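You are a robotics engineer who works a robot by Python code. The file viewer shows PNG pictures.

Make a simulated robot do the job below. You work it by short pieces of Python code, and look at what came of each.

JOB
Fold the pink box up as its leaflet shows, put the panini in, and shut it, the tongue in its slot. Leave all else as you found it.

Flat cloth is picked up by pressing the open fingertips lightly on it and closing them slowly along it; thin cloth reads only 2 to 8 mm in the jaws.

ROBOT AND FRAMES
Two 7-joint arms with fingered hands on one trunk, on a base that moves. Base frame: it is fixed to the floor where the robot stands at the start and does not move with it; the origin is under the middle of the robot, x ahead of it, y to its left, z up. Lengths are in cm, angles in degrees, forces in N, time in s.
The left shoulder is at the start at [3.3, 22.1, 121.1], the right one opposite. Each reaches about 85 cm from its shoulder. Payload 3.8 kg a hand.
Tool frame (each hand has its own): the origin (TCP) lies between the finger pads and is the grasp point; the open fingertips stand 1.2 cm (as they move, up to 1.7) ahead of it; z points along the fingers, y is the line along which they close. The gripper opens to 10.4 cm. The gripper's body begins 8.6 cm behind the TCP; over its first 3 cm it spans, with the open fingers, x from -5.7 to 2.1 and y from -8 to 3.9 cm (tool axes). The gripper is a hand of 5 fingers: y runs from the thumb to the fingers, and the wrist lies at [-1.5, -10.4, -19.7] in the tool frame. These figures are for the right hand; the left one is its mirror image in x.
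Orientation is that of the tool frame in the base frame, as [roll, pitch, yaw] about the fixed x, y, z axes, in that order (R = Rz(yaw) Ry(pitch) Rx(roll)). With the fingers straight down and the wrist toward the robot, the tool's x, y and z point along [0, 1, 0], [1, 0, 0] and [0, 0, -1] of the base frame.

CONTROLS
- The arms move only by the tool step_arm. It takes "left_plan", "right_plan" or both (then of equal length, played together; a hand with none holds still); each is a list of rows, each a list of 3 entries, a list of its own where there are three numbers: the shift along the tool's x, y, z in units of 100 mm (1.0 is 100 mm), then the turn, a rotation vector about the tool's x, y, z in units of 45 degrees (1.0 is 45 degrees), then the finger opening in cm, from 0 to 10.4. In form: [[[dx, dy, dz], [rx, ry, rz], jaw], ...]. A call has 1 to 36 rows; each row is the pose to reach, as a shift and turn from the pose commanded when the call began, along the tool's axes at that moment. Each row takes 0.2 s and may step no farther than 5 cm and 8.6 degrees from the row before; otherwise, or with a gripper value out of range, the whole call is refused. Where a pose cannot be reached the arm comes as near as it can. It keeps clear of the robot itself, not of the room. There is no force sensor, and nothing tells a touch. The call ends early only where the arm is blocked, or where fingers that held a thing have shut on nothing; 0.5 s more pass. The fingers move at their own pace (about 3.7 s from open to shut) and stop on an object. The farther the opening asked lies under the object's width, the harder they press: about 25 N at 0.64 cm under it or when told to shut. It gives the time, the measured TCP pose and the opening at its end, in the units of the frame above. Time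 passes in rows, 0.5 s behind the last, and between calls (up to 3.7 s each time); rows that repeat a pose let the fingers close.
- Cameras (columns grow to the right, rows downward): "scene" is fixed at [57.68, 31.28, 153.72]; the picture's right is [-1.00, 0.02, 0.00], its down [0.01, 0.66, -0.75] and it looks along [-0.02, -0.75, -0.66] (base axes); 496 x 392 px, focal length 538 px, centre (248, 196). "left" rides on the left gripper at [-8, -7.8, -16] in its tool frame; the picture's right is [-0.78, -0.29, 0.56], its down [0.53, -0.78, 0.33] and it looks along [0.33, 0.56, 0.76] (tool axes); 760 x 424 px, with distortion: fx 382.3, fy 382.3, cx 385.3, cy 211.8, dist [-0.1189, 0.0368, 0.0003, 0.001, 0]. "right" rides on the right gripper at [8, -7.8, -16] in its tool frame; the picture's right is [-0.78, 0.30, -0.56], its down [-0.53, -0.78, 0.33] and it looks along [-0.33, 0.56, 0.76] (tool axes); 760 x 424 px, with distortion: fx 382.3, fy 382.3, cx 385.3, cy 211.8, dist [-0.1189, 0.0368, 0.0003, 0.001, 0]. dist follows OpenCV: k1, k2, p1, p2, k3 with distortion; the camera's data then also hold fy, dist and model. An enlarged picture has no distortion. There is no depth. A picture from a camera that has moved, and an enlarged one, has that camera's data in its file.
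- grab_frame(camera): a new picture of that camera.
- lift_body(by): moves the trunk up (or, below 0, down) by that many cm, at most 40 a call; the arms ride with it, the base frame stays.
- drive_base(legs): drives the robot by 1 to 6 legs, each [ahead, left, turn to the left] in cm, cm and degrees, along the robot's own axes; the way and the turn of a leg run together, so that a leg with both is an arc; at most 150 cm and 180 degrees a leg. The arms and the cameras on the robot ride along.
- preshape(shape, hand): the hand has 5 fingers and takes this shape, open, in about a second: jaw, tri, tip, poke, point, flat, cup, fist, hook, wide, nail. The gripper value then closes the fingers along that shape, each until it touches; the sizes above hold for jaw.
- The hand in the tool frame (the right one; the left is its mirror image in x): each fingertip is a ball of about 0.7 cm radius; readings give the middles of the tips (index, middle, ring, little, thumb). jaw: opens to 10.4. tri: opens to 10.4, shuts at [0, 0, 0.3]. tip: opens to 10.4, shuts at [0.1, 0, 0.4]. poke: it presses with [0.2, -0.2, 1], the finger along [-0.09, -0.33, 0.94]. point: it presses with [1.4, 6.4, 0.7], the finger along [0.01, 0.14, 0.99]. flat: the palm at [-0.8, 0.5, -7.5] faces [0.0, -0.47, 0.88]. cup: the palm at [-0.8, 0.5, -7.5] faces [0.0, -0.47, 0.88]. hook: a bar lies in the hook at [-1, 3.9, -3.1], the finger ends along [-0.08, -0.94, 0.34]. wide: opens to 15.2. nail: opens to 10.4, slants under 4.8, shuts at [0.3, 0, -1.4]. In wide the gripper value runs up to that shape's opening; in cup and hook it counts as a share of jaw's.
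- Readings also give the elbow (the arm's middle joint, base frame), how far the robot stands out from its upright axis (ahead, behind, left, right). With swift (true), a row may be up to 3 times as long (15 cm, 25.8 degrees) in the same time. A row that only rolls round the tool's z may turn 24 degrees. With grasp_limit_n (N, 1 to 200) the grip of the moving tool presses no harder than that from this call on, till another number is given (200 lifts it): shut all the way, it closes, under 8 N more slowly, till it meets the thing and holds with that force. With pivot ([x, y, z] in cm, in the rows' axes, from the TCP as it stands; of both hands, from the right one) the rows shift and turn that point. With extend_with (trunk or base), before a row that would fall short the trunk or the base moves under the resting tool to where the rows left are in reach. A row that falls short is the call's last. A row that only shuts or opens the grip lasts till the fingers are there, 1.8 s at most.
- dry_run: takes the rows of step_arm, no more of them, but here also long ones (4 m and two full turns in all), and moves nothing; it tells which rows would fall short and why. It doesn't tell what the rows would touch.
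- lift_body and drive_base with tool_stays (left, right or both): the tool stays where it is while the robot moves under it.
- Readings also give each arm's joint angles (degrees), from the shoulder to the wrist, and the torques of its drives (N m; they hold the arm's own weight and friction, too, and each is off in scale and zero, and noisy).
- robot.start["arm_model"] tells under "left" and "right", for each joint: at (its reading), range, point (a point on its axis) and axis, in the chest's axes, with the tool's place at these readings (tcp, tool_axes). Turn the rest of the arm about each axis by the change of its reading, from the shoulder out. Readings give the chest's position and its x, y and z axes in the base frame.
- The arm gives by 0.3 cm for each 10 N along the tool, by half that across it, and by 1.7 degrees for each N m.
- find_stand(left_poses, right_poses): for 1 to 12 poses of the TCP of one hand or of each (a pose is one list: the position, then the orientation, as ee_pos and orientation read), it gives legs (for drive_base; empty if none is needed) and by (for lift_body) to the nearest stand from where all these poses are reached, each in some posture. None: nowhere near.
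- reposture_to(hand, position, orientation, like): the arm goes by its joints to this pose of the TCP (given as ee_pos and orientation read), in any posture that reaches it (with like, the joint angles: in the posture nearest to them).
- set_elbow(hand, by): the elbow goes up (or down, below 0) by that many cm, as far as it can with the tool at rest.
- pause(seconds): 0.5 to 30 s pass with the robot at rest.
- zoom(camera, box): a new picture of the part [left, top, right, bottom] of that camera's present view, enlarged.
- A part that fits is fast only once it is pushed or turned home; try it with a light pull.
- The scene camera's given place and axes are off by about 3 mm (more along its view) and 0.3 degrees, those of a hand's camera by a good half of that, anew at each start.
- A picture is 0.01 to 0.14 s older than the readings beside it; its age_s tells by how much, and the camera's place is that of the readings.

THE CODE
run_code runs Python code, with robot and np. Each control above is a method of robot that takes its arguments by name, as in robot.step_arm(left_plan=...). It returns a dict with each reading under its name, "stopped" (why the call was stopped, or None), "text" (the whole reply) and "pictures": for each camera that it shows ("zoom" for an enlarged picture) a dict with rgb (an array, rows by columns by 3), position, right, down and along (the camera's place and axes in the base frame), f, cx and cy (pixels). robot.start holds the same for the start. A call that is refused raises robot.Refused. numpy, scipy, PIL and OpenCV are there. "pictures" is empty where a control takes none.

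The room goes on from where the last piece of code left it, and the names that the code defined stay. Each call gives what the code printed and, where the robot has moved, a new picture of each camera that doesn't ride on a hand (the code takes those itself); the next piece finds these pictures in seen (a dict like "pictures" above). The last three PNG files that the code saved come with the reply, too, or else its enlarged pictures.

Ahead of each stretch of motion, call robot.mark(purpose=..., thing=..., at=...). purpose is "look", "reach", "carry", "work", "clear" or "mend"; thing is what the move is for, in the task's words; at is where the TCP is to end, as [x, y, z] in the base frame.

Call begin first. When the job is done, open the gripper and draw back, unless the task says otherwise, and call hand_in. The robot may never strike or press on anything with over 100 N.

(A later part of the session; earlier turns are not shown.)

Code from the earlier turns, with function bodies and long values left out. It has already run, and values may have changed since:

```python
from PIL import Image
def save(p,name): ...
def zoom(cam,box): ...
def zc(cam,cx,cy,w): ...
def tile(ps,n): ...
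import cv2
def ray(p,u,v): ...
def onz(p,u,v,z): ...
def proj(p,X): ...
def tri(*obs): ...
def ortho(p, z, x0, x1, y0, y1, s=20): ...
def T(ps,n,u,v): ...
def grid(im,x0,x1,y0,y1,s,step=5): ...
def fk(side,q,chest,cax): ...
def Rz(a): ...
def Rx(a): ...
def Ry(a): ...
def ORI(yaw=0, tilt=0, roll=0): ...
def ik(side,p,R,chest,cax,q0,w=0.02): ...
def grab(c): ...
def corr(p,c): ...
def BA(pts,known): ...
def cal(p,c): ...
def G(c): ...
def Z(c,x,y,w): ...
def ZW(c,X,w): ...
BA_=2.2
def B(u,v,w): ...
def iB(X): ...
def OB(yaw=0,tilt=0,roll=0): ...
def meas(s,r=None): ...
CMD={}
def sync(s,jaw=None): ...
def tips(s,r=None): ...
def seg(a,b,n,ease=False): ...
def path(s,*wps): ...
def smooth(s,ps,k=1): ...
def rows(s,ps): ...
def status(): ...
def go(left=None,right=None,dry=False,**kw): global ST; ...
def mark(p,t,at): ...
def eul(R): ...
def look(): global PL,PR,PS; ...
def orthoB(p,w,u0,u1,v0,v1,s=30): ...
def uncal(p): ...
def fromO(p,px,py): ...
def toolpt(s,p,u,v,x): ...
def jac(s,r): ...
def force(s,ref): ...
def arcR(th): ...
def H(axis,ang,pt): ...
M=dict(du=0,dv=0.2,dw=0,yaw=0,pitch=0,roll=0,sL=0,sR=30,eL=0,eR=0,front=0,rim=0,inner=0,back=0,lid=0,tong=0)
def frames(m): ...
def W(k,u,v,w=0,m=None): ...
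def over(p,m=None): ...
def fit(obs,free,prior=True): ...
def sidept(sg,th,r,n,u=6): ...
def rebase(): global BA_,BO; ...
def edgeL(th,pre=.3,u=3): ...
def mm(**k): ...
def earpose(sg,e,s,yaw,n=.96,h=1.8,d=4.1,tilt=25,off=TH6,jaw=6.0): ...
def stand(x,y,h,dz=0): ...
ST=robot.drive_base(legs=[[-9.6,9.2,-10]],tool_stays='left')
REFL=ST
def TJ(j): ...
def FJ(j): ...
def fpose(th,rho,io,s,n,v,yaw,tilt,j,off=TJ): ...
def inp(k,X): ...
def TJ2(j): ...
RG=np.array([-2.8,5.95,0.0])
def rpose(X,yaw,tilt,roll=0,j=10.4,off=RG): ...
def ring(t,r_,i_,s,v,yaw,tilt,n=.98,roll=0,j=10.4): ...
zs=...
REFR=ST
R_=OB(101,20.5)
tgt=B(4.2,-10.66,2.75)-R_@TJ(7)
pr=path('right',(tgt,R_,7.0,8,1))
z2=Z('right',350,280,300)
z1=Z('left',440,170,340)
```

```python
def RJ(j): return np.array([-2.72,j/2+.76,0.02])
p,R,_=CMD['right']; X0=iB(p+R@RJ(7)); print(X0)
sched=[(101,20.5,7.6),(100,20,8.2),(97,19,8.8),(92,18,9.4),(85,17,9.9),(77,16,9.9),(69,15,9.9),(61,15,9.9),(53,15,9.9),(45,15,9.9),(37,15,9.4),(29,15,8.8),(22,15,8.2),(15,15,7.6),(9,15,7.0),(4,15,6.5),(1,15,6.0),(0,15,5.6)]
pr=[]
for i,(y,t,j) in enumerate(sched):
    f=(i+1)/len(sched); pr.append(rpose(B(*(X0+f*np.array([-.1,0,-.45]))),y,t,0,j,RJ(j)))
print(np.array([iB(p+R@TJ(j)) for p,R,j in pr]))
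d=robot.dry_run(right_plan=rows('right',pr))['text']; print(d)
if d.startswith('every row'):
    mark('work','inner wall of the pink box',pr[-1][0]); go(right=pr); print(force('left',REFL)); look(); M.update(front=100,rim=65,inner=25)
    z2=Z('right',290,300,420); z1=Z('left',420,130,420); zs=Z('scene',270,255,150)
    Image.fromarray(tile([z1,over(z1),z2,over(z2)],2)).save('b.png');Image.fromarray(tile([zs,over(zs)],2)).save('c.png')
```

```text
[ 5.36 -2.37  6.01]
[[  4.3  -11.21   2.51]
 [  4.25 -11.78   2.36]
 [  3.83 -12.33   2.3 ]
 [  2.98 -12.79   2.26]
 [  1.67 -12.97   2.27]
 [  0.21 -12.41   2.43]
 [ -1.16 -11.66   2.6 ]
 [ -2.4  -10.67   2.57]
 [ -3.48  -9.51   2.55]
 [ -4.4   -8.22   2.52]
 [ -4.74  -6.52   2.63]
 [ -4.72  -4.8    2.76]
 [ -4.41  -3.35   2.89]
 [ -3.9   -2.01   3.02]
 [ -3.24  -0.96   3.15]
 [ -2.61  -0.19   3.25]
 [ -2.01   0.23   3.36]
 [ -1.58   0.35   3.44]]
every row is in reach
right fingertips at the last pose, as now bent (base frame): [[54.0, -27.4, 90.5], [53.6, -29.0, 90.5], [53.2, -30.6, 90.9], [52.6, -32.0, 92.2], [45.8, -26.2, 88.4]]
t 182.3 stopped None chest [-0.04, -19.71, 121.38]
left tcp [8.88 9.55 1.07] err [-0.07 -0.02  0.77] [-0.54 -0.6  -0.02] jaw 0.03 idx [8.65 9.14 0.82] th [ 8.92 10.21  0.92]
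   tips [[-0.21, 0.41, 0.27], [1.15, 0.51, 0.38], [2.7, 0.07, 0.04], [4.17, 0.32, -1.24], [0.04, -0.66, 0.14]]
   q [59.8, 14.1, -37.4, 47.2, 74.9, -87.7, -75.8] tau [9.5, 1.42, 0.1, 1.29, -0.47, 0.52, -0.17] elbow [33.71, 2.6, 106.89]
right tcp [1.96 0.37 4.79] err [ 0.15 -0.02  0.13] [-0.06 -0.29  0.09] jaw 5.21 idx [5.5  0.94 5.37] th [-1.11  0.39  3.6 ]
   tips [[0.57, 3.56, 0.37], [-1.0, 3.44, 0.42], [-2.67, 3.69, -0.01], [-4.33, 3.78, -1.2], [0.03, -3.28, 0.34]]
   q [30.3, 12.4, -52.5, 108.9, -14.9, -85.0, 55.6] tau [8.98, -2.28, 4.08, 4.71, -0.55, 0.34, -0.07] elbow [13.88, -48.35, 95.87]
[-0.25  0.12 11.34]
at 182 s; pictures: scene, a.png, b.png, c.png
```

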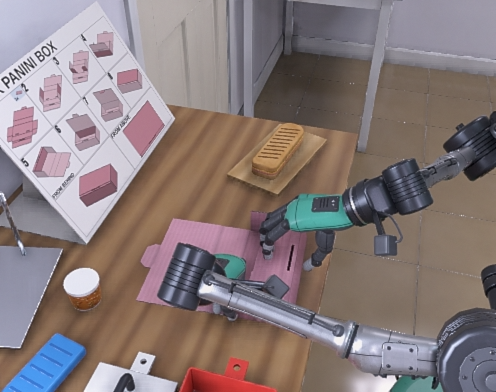

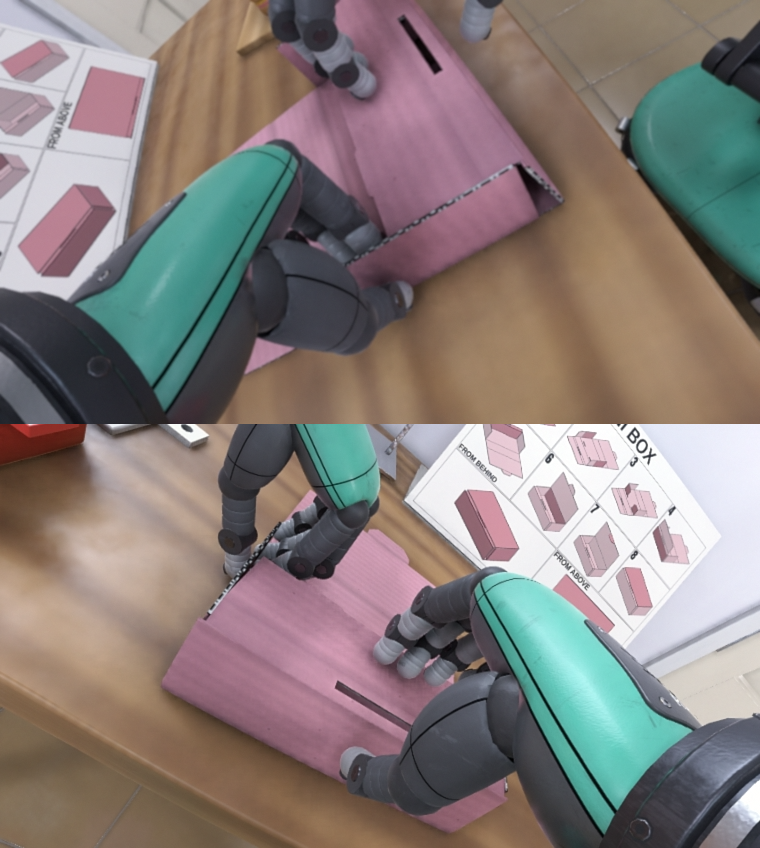

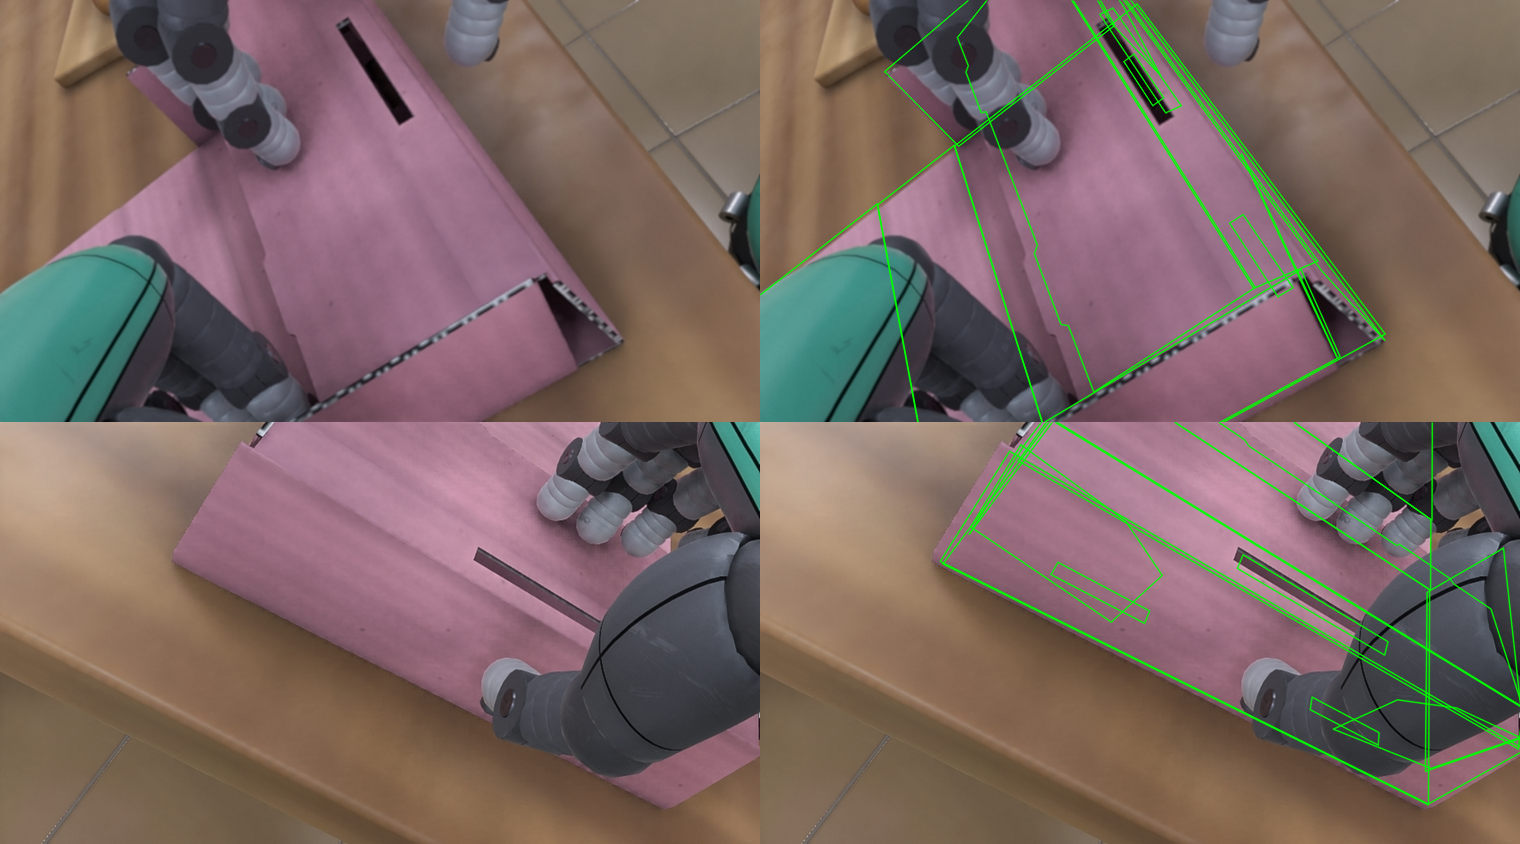

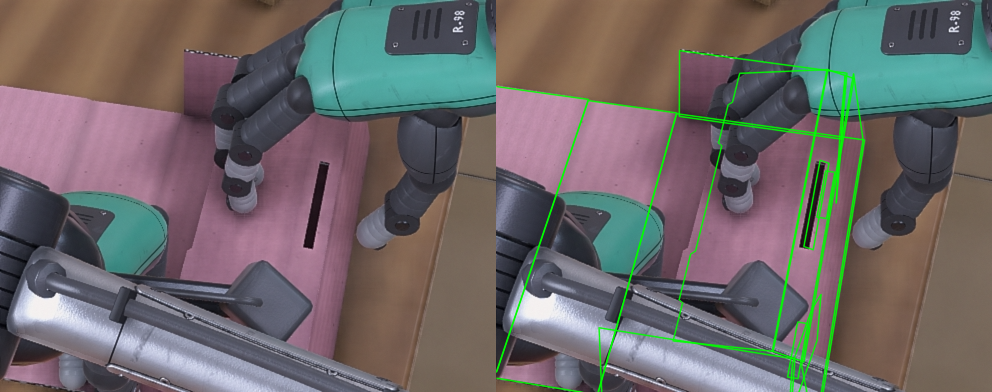

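```python
REFR=ST
def pinch(al,hu,tilt,s=3.15,v=.4,hw=4.8):
    a=np.radians(al); f=np.array([hu+s*np.cos(a)+.95*np.sin(a),hw-s*np.sin(a)+.95*np.cos(a)]); t=np.radians(tilt)
    tu=-.95+(hu-1.5)*2.7/4.8; D=(f[0]-tu)/np.cos(t); j=D-1.55; R=OB(0,tilt)
    return (B(f[0],v,f[1])-R@FJ(j),R,j)
pr=[pinch(*a) for a in [(18,2.6,13),(26,2.6,11),(34,2.55,8),(42,2.5,5),(49,2.42,2),(56,2.32,-1),(62,2.22,-3),(68,2.1,-5)]]
print([round(p[2],2) for p in pr])
mark('work','inner wall of the pink box',pr[-1][0]); go(right=pr,grasp_limit_n=20); print(force('left',REFL),force('right',REFR)); look(); M.update(front=97,rim=80,inner=71)
def shots():
    global z1,z2,zs
    z2=Z('right',290,280,420); z1=Z('left',420,130,420); zs=Z('scene',270,255,150)
    Image.fromarray(tile([z1,over(z1),z2,over(z2)],2)).save('b.png');Image.fromarray(tile([zs,over(zs)],2)).save('c.png')
shots()
```

```text
[np.float64(4.83), np.float64(4.74), np.float64(4.56), np.float64(4.34), np.float64(4.09), np.float64(3.81), np.float64(3.54), np.float64(3.24)]
t 184.4 stopped None chest [0.23, -19.61, 121.36]
left tcp [9.13 9.52 1.12] err [ 0.16 -0.1   0.82] [-0.5  -0.4   0.08] jaw 0.01 idx [8.24 9.11 0.87] th [ 9.16 10.18  0.97]
   tips [[-0.86, 0.41, 0.32], [1.07, 0.53, 0.29], [2.7, 0.07, 0.04], [4.17, 0.32, -1.24], [0.04, -0.66, 0.14]]
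   q [59.9, 14.1, -37.4, 47.1, 74.9, -87.7, -75.6] tau [9.55, 0.45, -0.6, 1.1, -0.53, 0.19, -0.33] elbow [33.43, 2.47, 106.81]
right tcp [1.79 0.53 2.85] err [-0.01  0.14  0.03] [-0.04 -0.2  -0.01] jaw 3.08 idx [3.82 1.18 2.37] th [-0.26  0.66  2.91]
   tips [[0.65, 2.06, 0.31], [-1.08, 2.11, 0.31], [-2.65, 2.13, 0.05], [-4.34, 2.0, -1.2], [0.13, -2.05, 0.11]]
   q [40.1, 9.9, -50.1, 98.0, 8.1, -93.5, 52.8] tau [10.04, -1.84, 4.23, 4.82, -0.17, 0.14, -0.03] elbow [18.07, -48.07, 98.78]
[ 0.62  0.36 12.01] [ 1.63  0.38 -1.25]
at 184 s; pictures: scene, a.png, b.png, c.png
```

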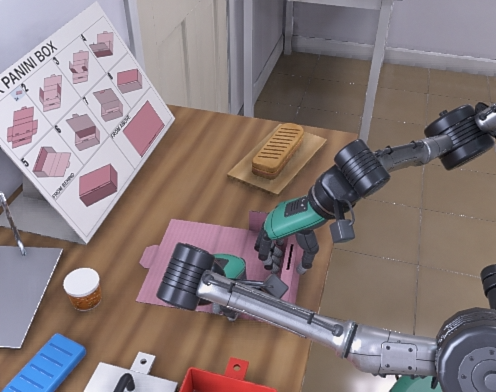

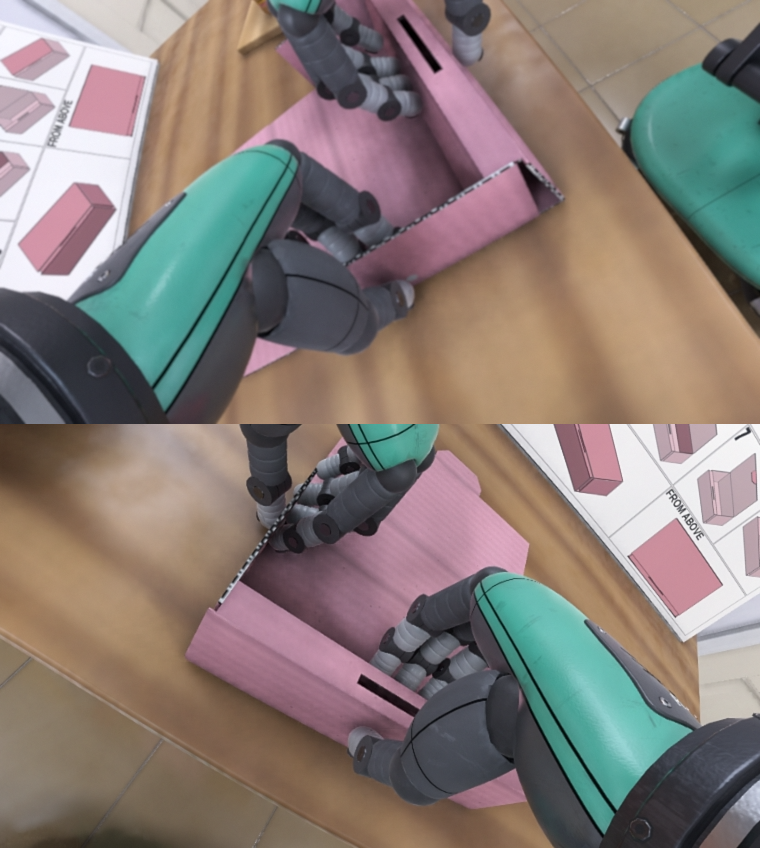

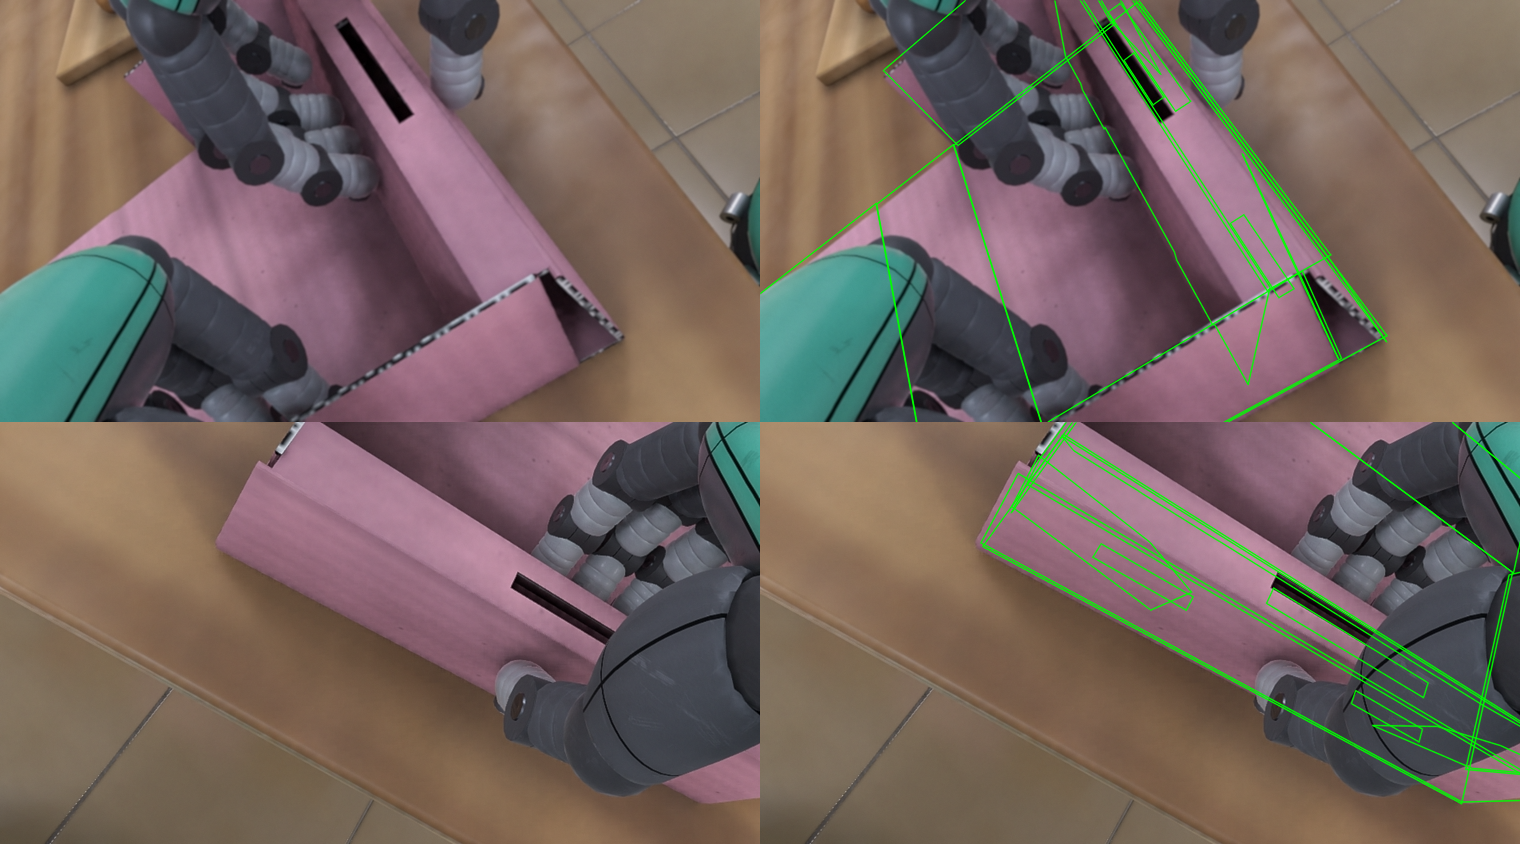

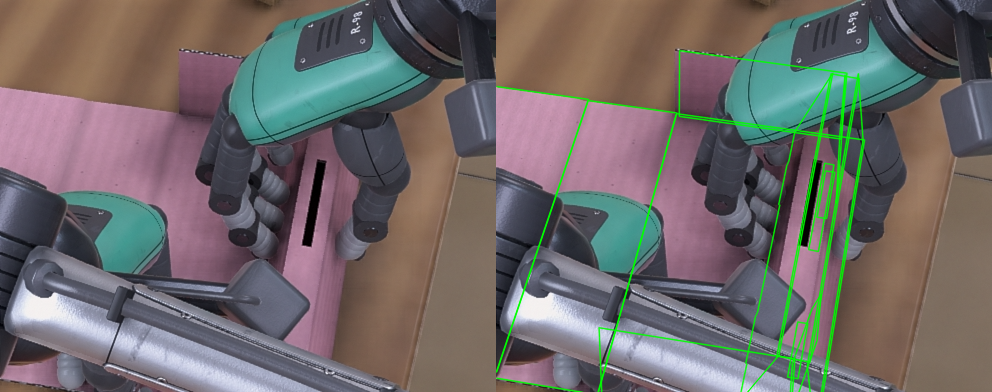

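```python
pr=[pinch(*a) for a in [(73,2.0,-6),(78,1.9,-7),(82,1.8,-8),(86,1.7,-9),(89,1.62,-10),(91,1.58,-10)]]
print([round(p[2],2) for p in pr])
mark('work','inner wall of the pink box',pr[-1][0]); go(right=pr); print(ST['text'][-400:]); print(force('left',REFL),force('right',REFR)); look(); M.update(front=90,rim=90,inner=90)
shots()
```

```text
[np.float64(2.97), np.float64(2.69), np.float64(2.45), np.float64(2.2), np.float64(2.01), np.float64(1.88)]
t 186.5 stopped None chest [0.23, -19.61, 121.41]
left tcp [9.17 9.52 1.12] err [ 0.2  -0.11  0.82] [-0.52 -0.5  -0.02] jaw 0.01 idx [8.28 9.11 0.87] th [ 9.12 10.25  0.88]
   tips [[-0.86, 0.41, 0.32], [1.07, 0.53, 0.29], [2.7, 0.07, 0.04], [4.17, 0.32, -1.24], [-0.03, -0.73, 0.24]]
   q [59.9, 14.0, -37.4, 46.8, 74.9, -87.6, -75.8] tau [9.22, 1.21, -0.43, 1.48, -0.38, -0.09, -0.23] elbow [33.43, 2.47, 106.81]
right tcp [0.88 0.54 2.31] err [0.04 0.13 0.01] [ 0.1  -0.02 -0.01] jaw 1.9 idx [2.38 1.14 1.77] th [-0.49  0.67  2.33]
   tips [[0.6, 1.57, 0.27], [-1.08, 1.51, 0.35], [-2.72, 1.64, -0.01], [-4.42, 1.46, -1.19], [0.13, -1.35, 0.22]]
   q [44.0, 11.5, -53.0, 96.0, 16.3, -95.2, 55.5] tau [10.59, -1.44, 4.64, 4.5, -0.44, 0.31, 0.04] elbow [19.28, -49.16, 99.86]
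[10.59, -1.44, 4.64, 4.5, -0.44, 0.31, 0.04]
right_elbow: [19.28, -49.16, 99.86]
right joints allow a turn about the tool's z of: [40.0, -140.0]
trunk travel left (down, up): [-28.5, 17.1]
robot x, y, heading: [0.95, -20.02, -9.9]
stands out: [65.0, 36.0, 36.0, 34.7]
chest position: [0.23, -19.61, 121.41]
chest axes: [[0.9823, -0.1707, -0.0766], [0.1712, 0.9852, 0.0001], [0.0755, -0.0132, 0.9971]]
[ 2.08 -0.21 10.8 ] [-0.15  0.4  -1.17]
at 186 s; pictures: scene, a.png, b.png, c.png
```

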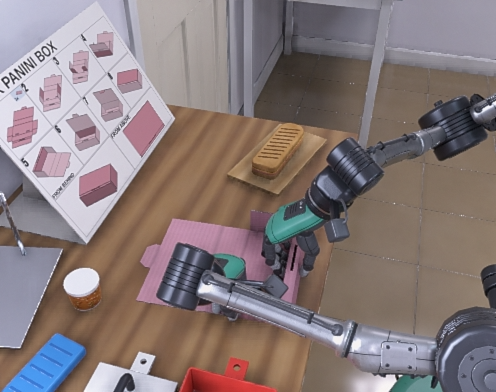

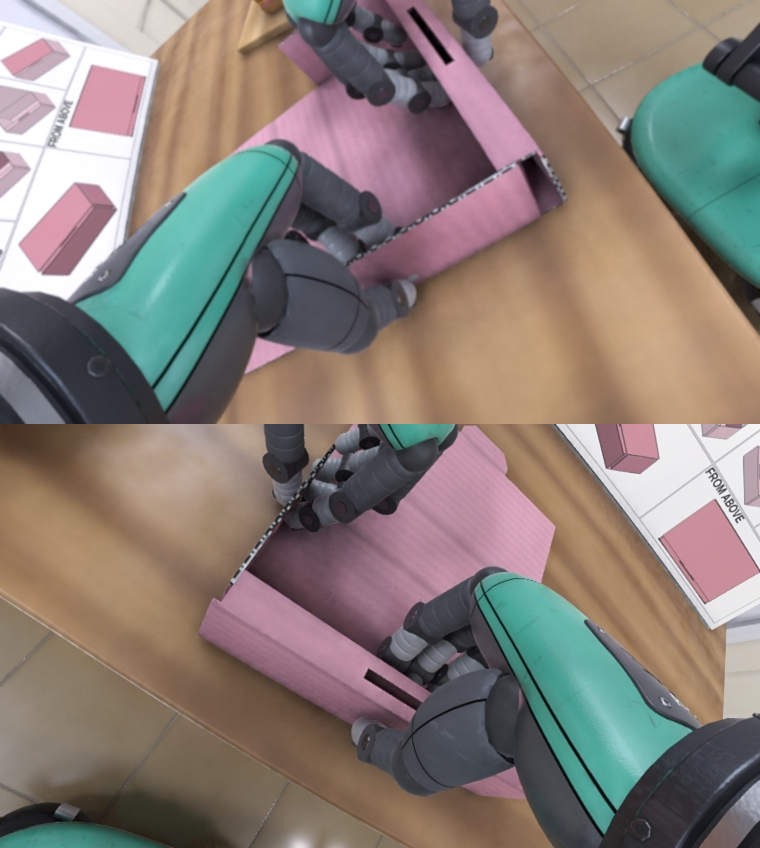

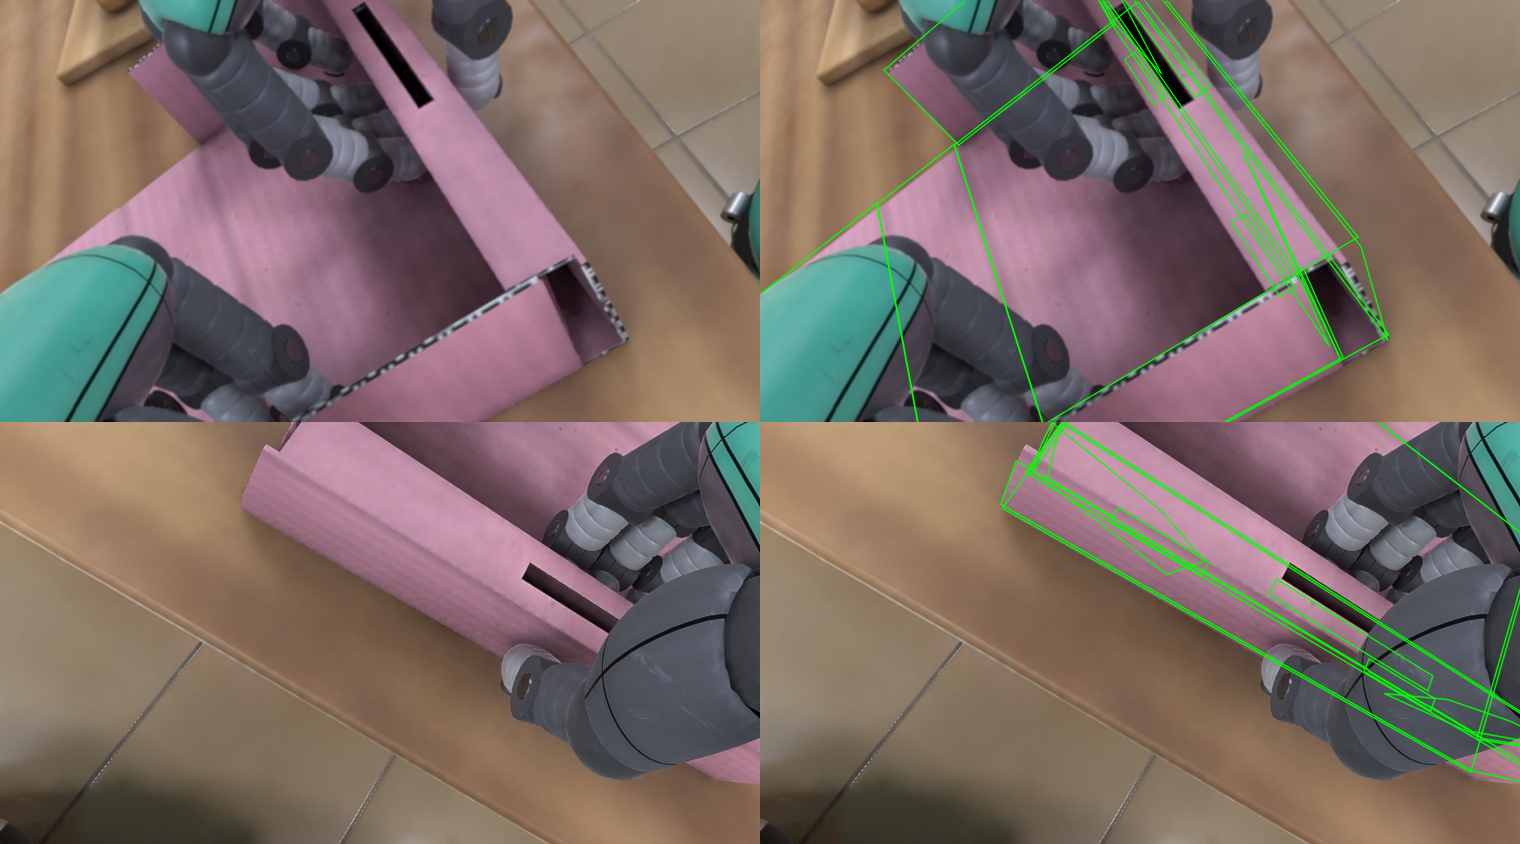

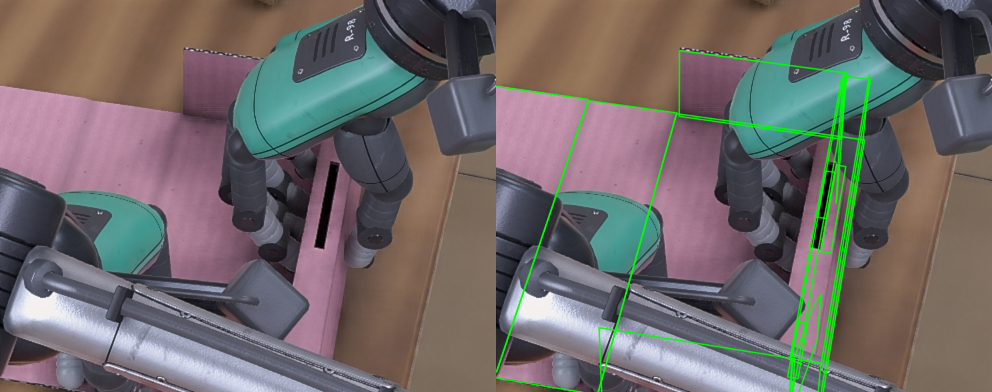

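```python
print(ST['text']); print([k for k in ST])
z3=Z('left',525,180,130); z4=Z('right',235,170,130); z5=Z('scene',285,262,83)
Image.fromarray(tile([z3,z4],1)).save('a.png'); Image.fromarray(cv2.resize(z5['rgb'],None,fx=2,fy=2)).save('b.png')
```

```text
t: 186.5
left_ee_pos: [58.84, -19.66, 86.3]
left_orientation: [179.6, 4.4, -12.6]
left_gripper_width: 0.01
left_shape: jaw
left_fingertips: [[-0.86, 0.41, 0.32], [1.07, 0.53, 0.29], [2.7, 0.07, 0.04], [4.17, 0.32, -1.24], [-0.03, -0.73, 0.24]]
left_joint angles: [59.9, 14.0, -37.4, 46.8, 74.9, -87.6, -75.8]
left_joint torques: [9.22, 1.21, -0.43, 1.48, -0.38, -0.09, -0.23]
left_elbow: [33.43, 2.47, 106.81]
right_ee_pos: [48.82, -26.66, 87.49]
right_orientation: [-170.0, -0.1, 77.6]
right_gripper_width: 1.9
right_shape: jaw
right_fingertips: [[0.6, 1.57, 0.27], [-1.08, 1.51, 0.35], [-2.72, 1.64, -0.01], [-4.42, 1.46, -1.19], [0.13, -1.35, 0.22]]
right_joint angles: [44.0, 11.5, -53.0, 96.0, 16.3, -95.2, 55.5]
right_joint torques: [10.59, -1.44, 4.64, 4.5, -0.44, 0.31, 0.04]
right_elbow: [19.28, -49.16, 99.86]
right joints allow a turn about the tool's z of: [40.0, -140.0]
trunk travel left (down, up): [-28.5, 17.1]
robot x, y, heading: [0.95, -20.02, -9.9]
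stands out: [65.0, 36.0, 36.0, 34.7]
chest position: [0.23, -19.61, 121.41]
chest axes: [[0.9823, -0.1707, -0.0766], [0.1712, 0.9852, 0.0001], [0.0755, -0.0132, 0.9971]]
['stopped', 'text', 't', 'left_ee_pos', 'left_orientation', 'left_gripper_width', 'left_shape', 'left_fingertips', 'left_joint angles', 'left_joint torques', 'left_elbow', 'right_ee_pos', 'right_orientation', 'right_gripper_width', 'right_shape', 'right_fingertips', 'right_joint angles', 'right_joint torques', 'right_elbow', "right joints allow a turn about the tool's z of", 'trunk travel left (down, up)', 'robot x, y, heading', 'stands out', 'chest position', 'chest axes', 'pictures']
at 186 s; pictures: a.png, b.png
```

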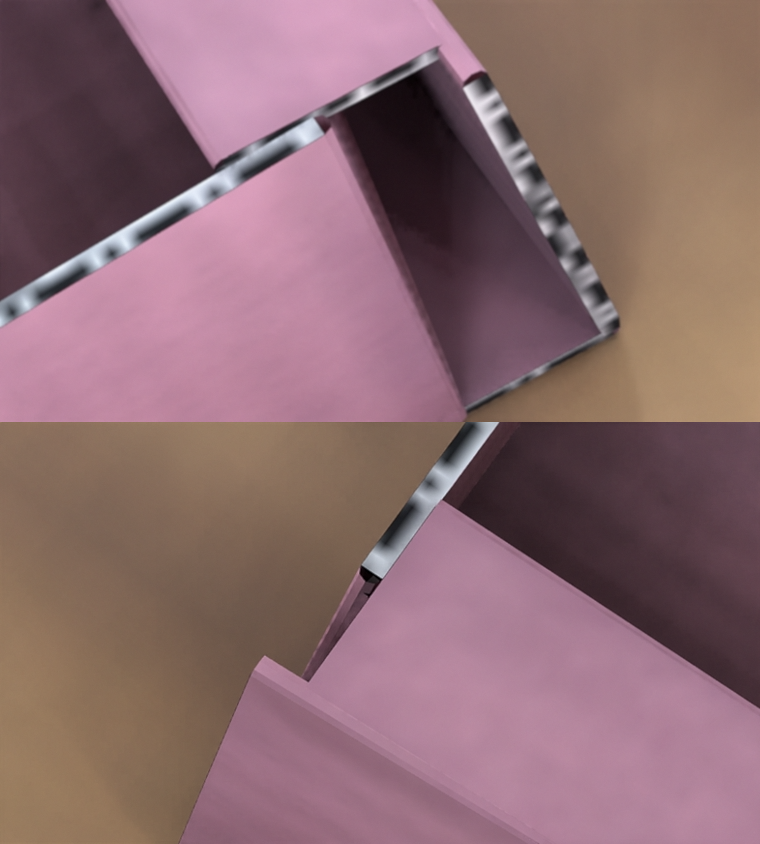

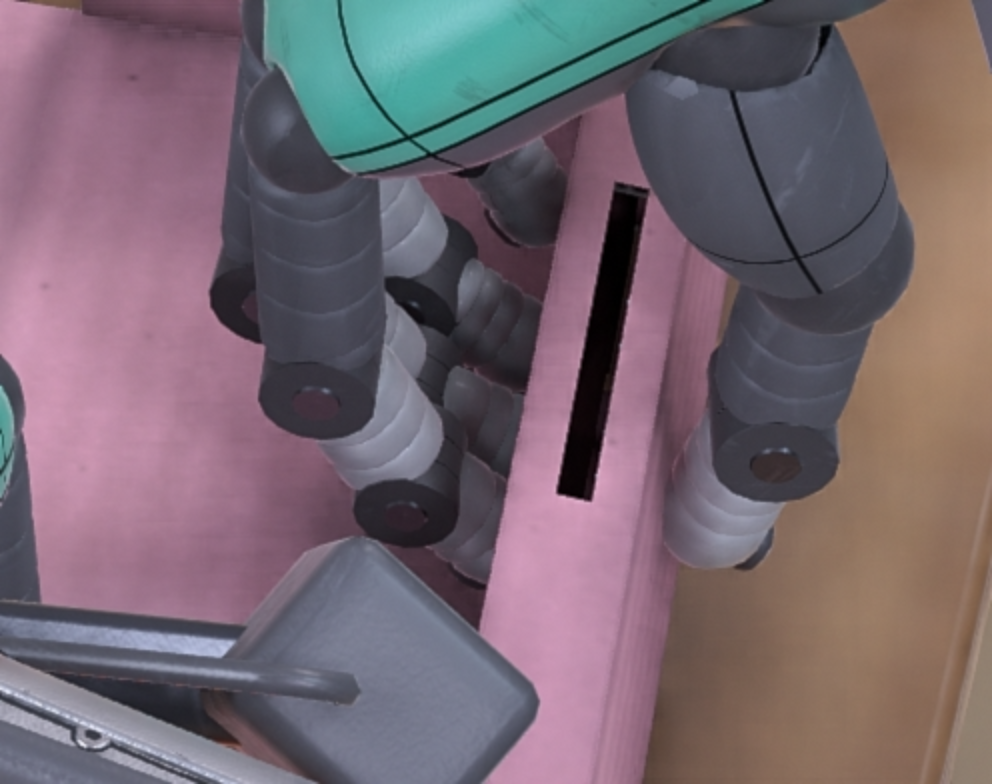

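```python
p,R,j=CMD['right']
def dB(u,v,w): return Rz(BA_)@np.array([u,v,w],float)
pr=path('right',(p+dB(-.3,0,-.1),None,None,3),(p+dB(-.35,0,-.4),None,None,3))
K0=set(ST)
def extra():
    print({k:ST[k] for k in ST if k not in K0}, [l for l in ST['text'].split('\n') if l.split(':')[0] not in K0])
mark('work','inner wall of the pink box',pr[-1][0]); go(right=pr); extra(); print(force('left',REFL),force('right',REFR)); look(); shots()
```

```text
t 188.2 stopped None chest [0.23, -19.6, 121.41]
left tcp [9.12 9.53 1.12] err [ 0.16 -0.09  0.82] [-0.42 -0.52 -0.03] jaw 0.01 idx [8.49 9.13 0.87] th [ 9.08 10.26  0.88]
   tips [[-0.61, 0.41, 0.3], [1.21, 0.5, 0.32], [2.7, 0.07, 0.04], [4.17, 0.32, -1.24], [-0.03, -0.73, 0.24]]
   q [59.9, 14.1, -37.4, 47.0, 74.9, -87.7, -75.8] tau [9.5, 1.03, 0.11, 1.56, -0.47, 0.36, -0.17] elbow [33.43, 2.47, 106.81]
right tcp [0.6  0.47 1.83] err [ 0.09  0.06 -0.07] [ 0.08 -0.12 -0.01] jaw 1.81 idx [2.13 1.01 1.16] th [-0.95  0.42  1.84]
   tips [[0.53, 1.62, 0.4], [-1.07, 1.55, 0.45], [-2.72, 1.64, -0.01], [-4.26, 1.24, -1.2], [-0.06, -1.53, 0.26]]
   q [43.4, 11.8, -53.2, 96.3, 15.9, -94.8, 55.7] tau [10.52, -1.76, 4.67, 4.77, -0.22, 0.02, -0.06] elbow [18.66, -48.97, 99.54]
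{} []
[ 0.34  0.15 11.01] [ 1.87  1.22 -2.48]
at 188 s; pictures: scene, a.png, b.png, c.png
```

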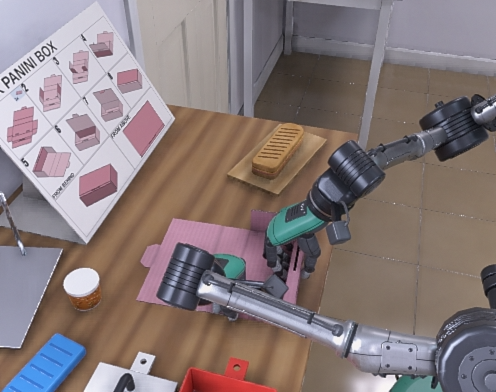

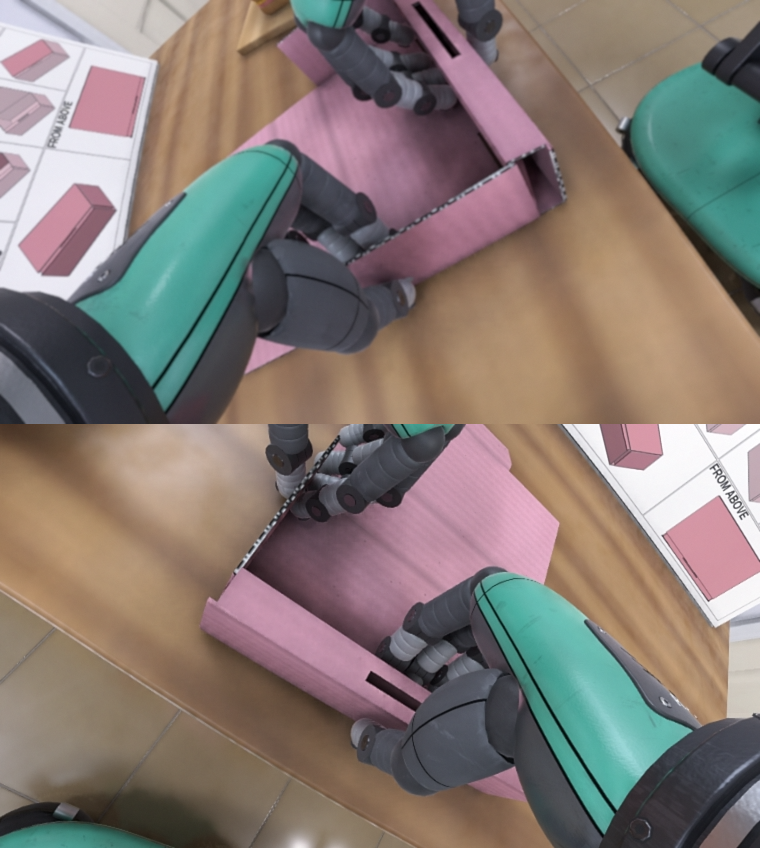

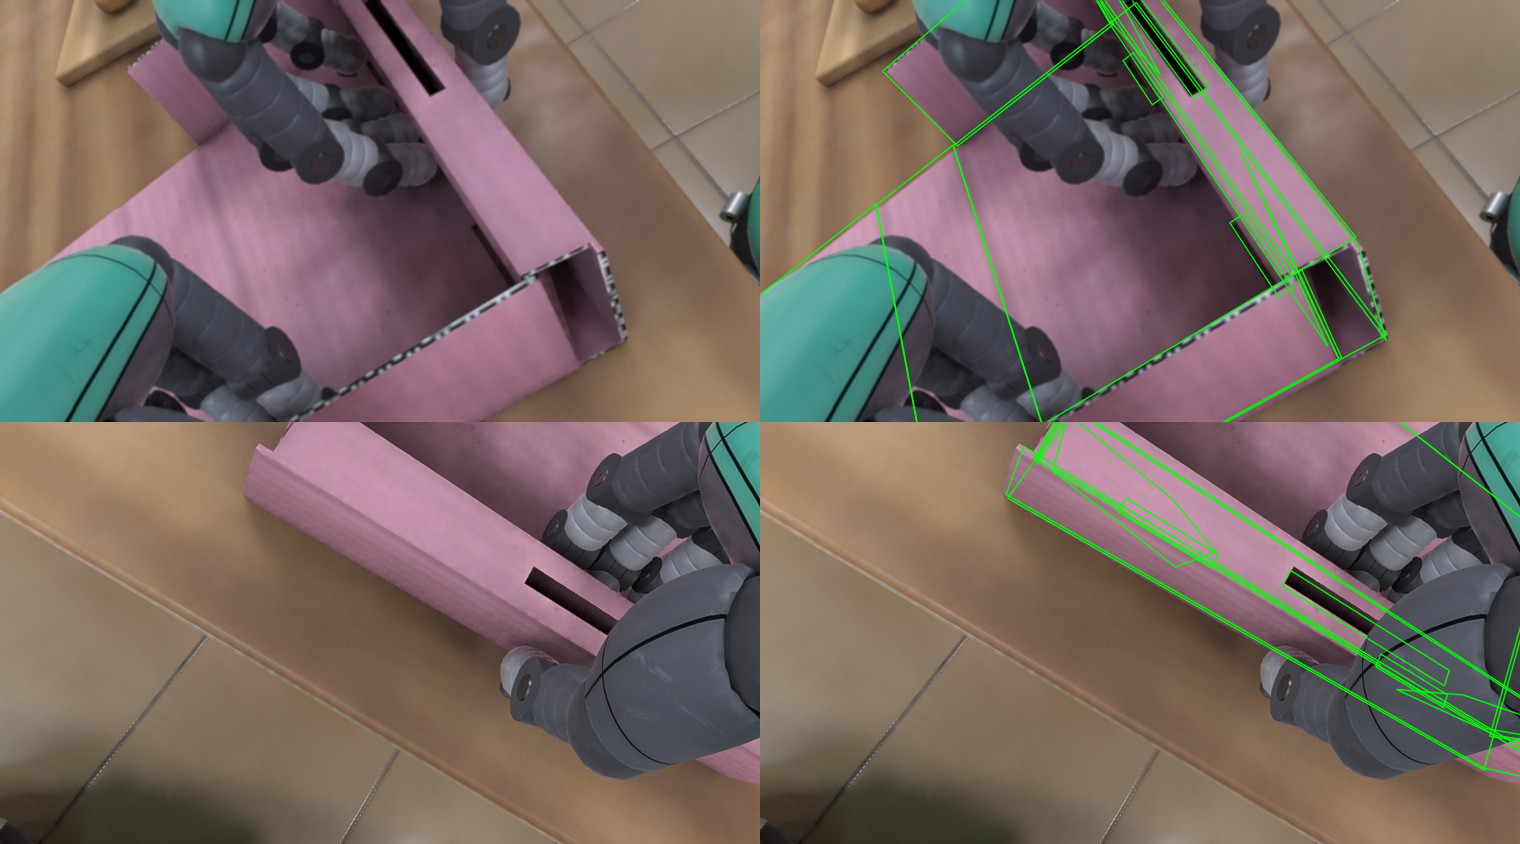

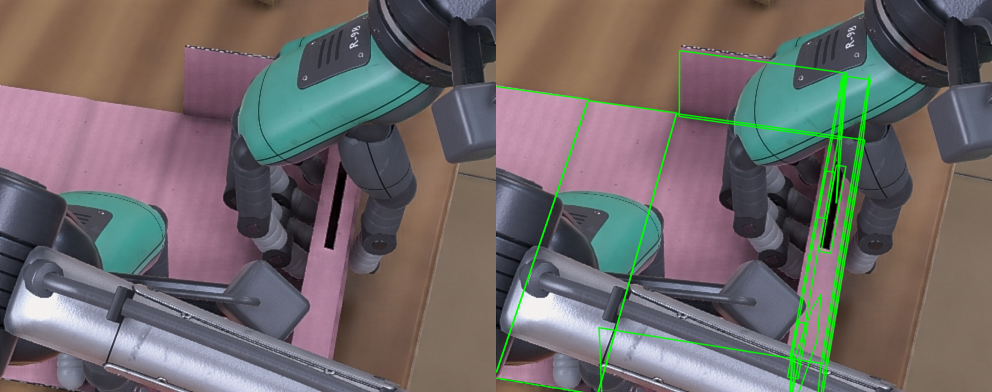

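```python
def bright(p,g=.6): return (255*(p['rgb']/255.)**g).astype(np.uint8)
z3=Z('left',510,160,130); z4=Z('right',235,160,130); z5=Z('left',425,50,130)
Image.fromarray(tile([bright(z3),z4,bright(z5)],1)).save('a.png')
```

```text
at 188 s; pictures: a.png
```

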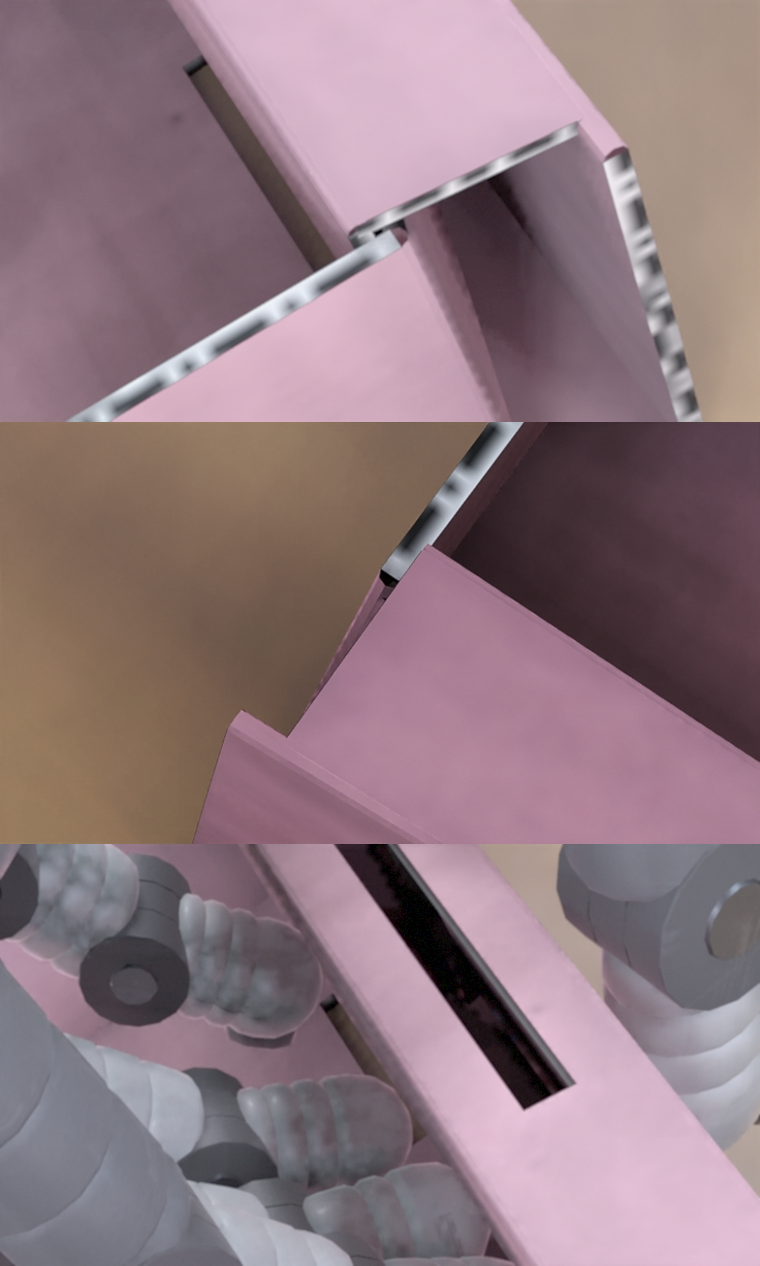

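```python
for n,a,b_ in [('rim in',(360,228),(426,549)),('wall top in',(391,231),(397,582)),('wall top out',(402,247),(380,571)),('rim out',(580,122),(288,735)),('front top',(627,150),(230,722))]:
    X,r_=tri((z3,*a),(z4,b_[0],b_[1]-422)); print(n,iB(X),np.array(r_))
print(iB(onz(z3,183,68,85.18)),iB(onz(z3,203,57,85.18)),iB(PL['position']))
```

```text
rim in [1.65 9.49 4.97] [0.01 0.01]
wall top in [1.46 9.51 4.73] [0.03 0.03]
wall top out [1.46 9.65 4.71] [0.02 0.02]
rim out [0.15 9.51 4.69] [0.02 0.02]
front top [0.03 9.84 4.65] [0.02 0.02]
[1.82 3.67 0.  ] [1.61 3.69 0.  ] [ 2.48 17.33 17.25]
at 188 s; pictures: none, as the robot has not moved
```

```python
def IL(j): return np.array([-.6,j/2+.75,.36])
pL,RL_,_=CMD['left']; R_=OB(-90,18,-8)
tg=B(1.05,7.6,6.3)-R_@IL(7)
pl=path('left',(pL+[0,0,.7],None,0,1),(pL+[0,0,.8],None,1.5,3),(pL+dB(0,.8,4.2),OB(-90,5,-6),3.5,4),(B(7,11.3,5.8),OB(-90,12,-7),5.2,3),(tg,R_,7,5,1))
d=robot.dry_run(left_plan=rows('left',pl+[(tg-[0,0,1.3],R_,7)]))['text']; print(d)
if d.startswith('every row'):
    mark('reach','top of the inner wall of the pink box',tg); go(left=pl); extra(); print(force('right',REFR)); look(); shots()
```

```text
every row is in reach
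left fingertips at the last pose, as now bent (base frame): [[51.3, -16.2, 89.0], [53.0, -16.7, 88.8], [54.5, -16.7, 88.7], [56.2, -16.9, 89.7], [52.1, -15.3, 88.7]]
t 192.5 stopped None chest [0.31, -19.63, 121.4]
left tcp [ 1.68 11.82  5.27] err [0.01 0.1  0.02] [ 0.04 -0.12 -0.03] jaw 6.89 idx [1.08 7.69 6.22] th [ 1.67 15.88  3.74]
   tips [[-0.54, 4.22, 0.45], [1.05, 4.24, 0.39], [2.83, 4.23, 0.0], [4.18, 4.36, -1.29], [0.01, -4.33, 0.21]]
   q [43.1, 25.2, -23.4, 71.5, 90.0, -94.7, -70.5] tau [14.73, 2.03, 4.07, 5.24, 1.23, 0.15, -0.12] elbow [28.74, 9.06, 101.75]
right tcp [0.79 0.4  1.67] err [ 0.26 -0.05 -0.23] [ 0.1  -0.02 -0.11] jaw 1.89 idx [2.32 0.93 1.  ] th [-0.89  0.4   1.69]
   tips [[0.53, 1.62, 0.4], [-1.07, 1.55, 0.45], [-2.72, 1.64, -0.01], [-4.26, 1.24, -1.2], [-0.01, -1.66, 0.27]]
   q [43.3, 11.8, -53.2, 96.2, 16.0, -94.7, 55.7] tau [11.43, -2.14, 5.14, 5.26, -0.51, 0.24, -0.03] elbow [18.66, -48.97, 99.54]
{"left joints allow a turn about the tool's z of": [100.0, -230.0]} ["left joints allow a turn about the tool's z of: [100.0, -230.0]"]
[ 0.85  1.02 -4.03]
at 192 s; pictures: scene, a.png, b.png, c.png
```

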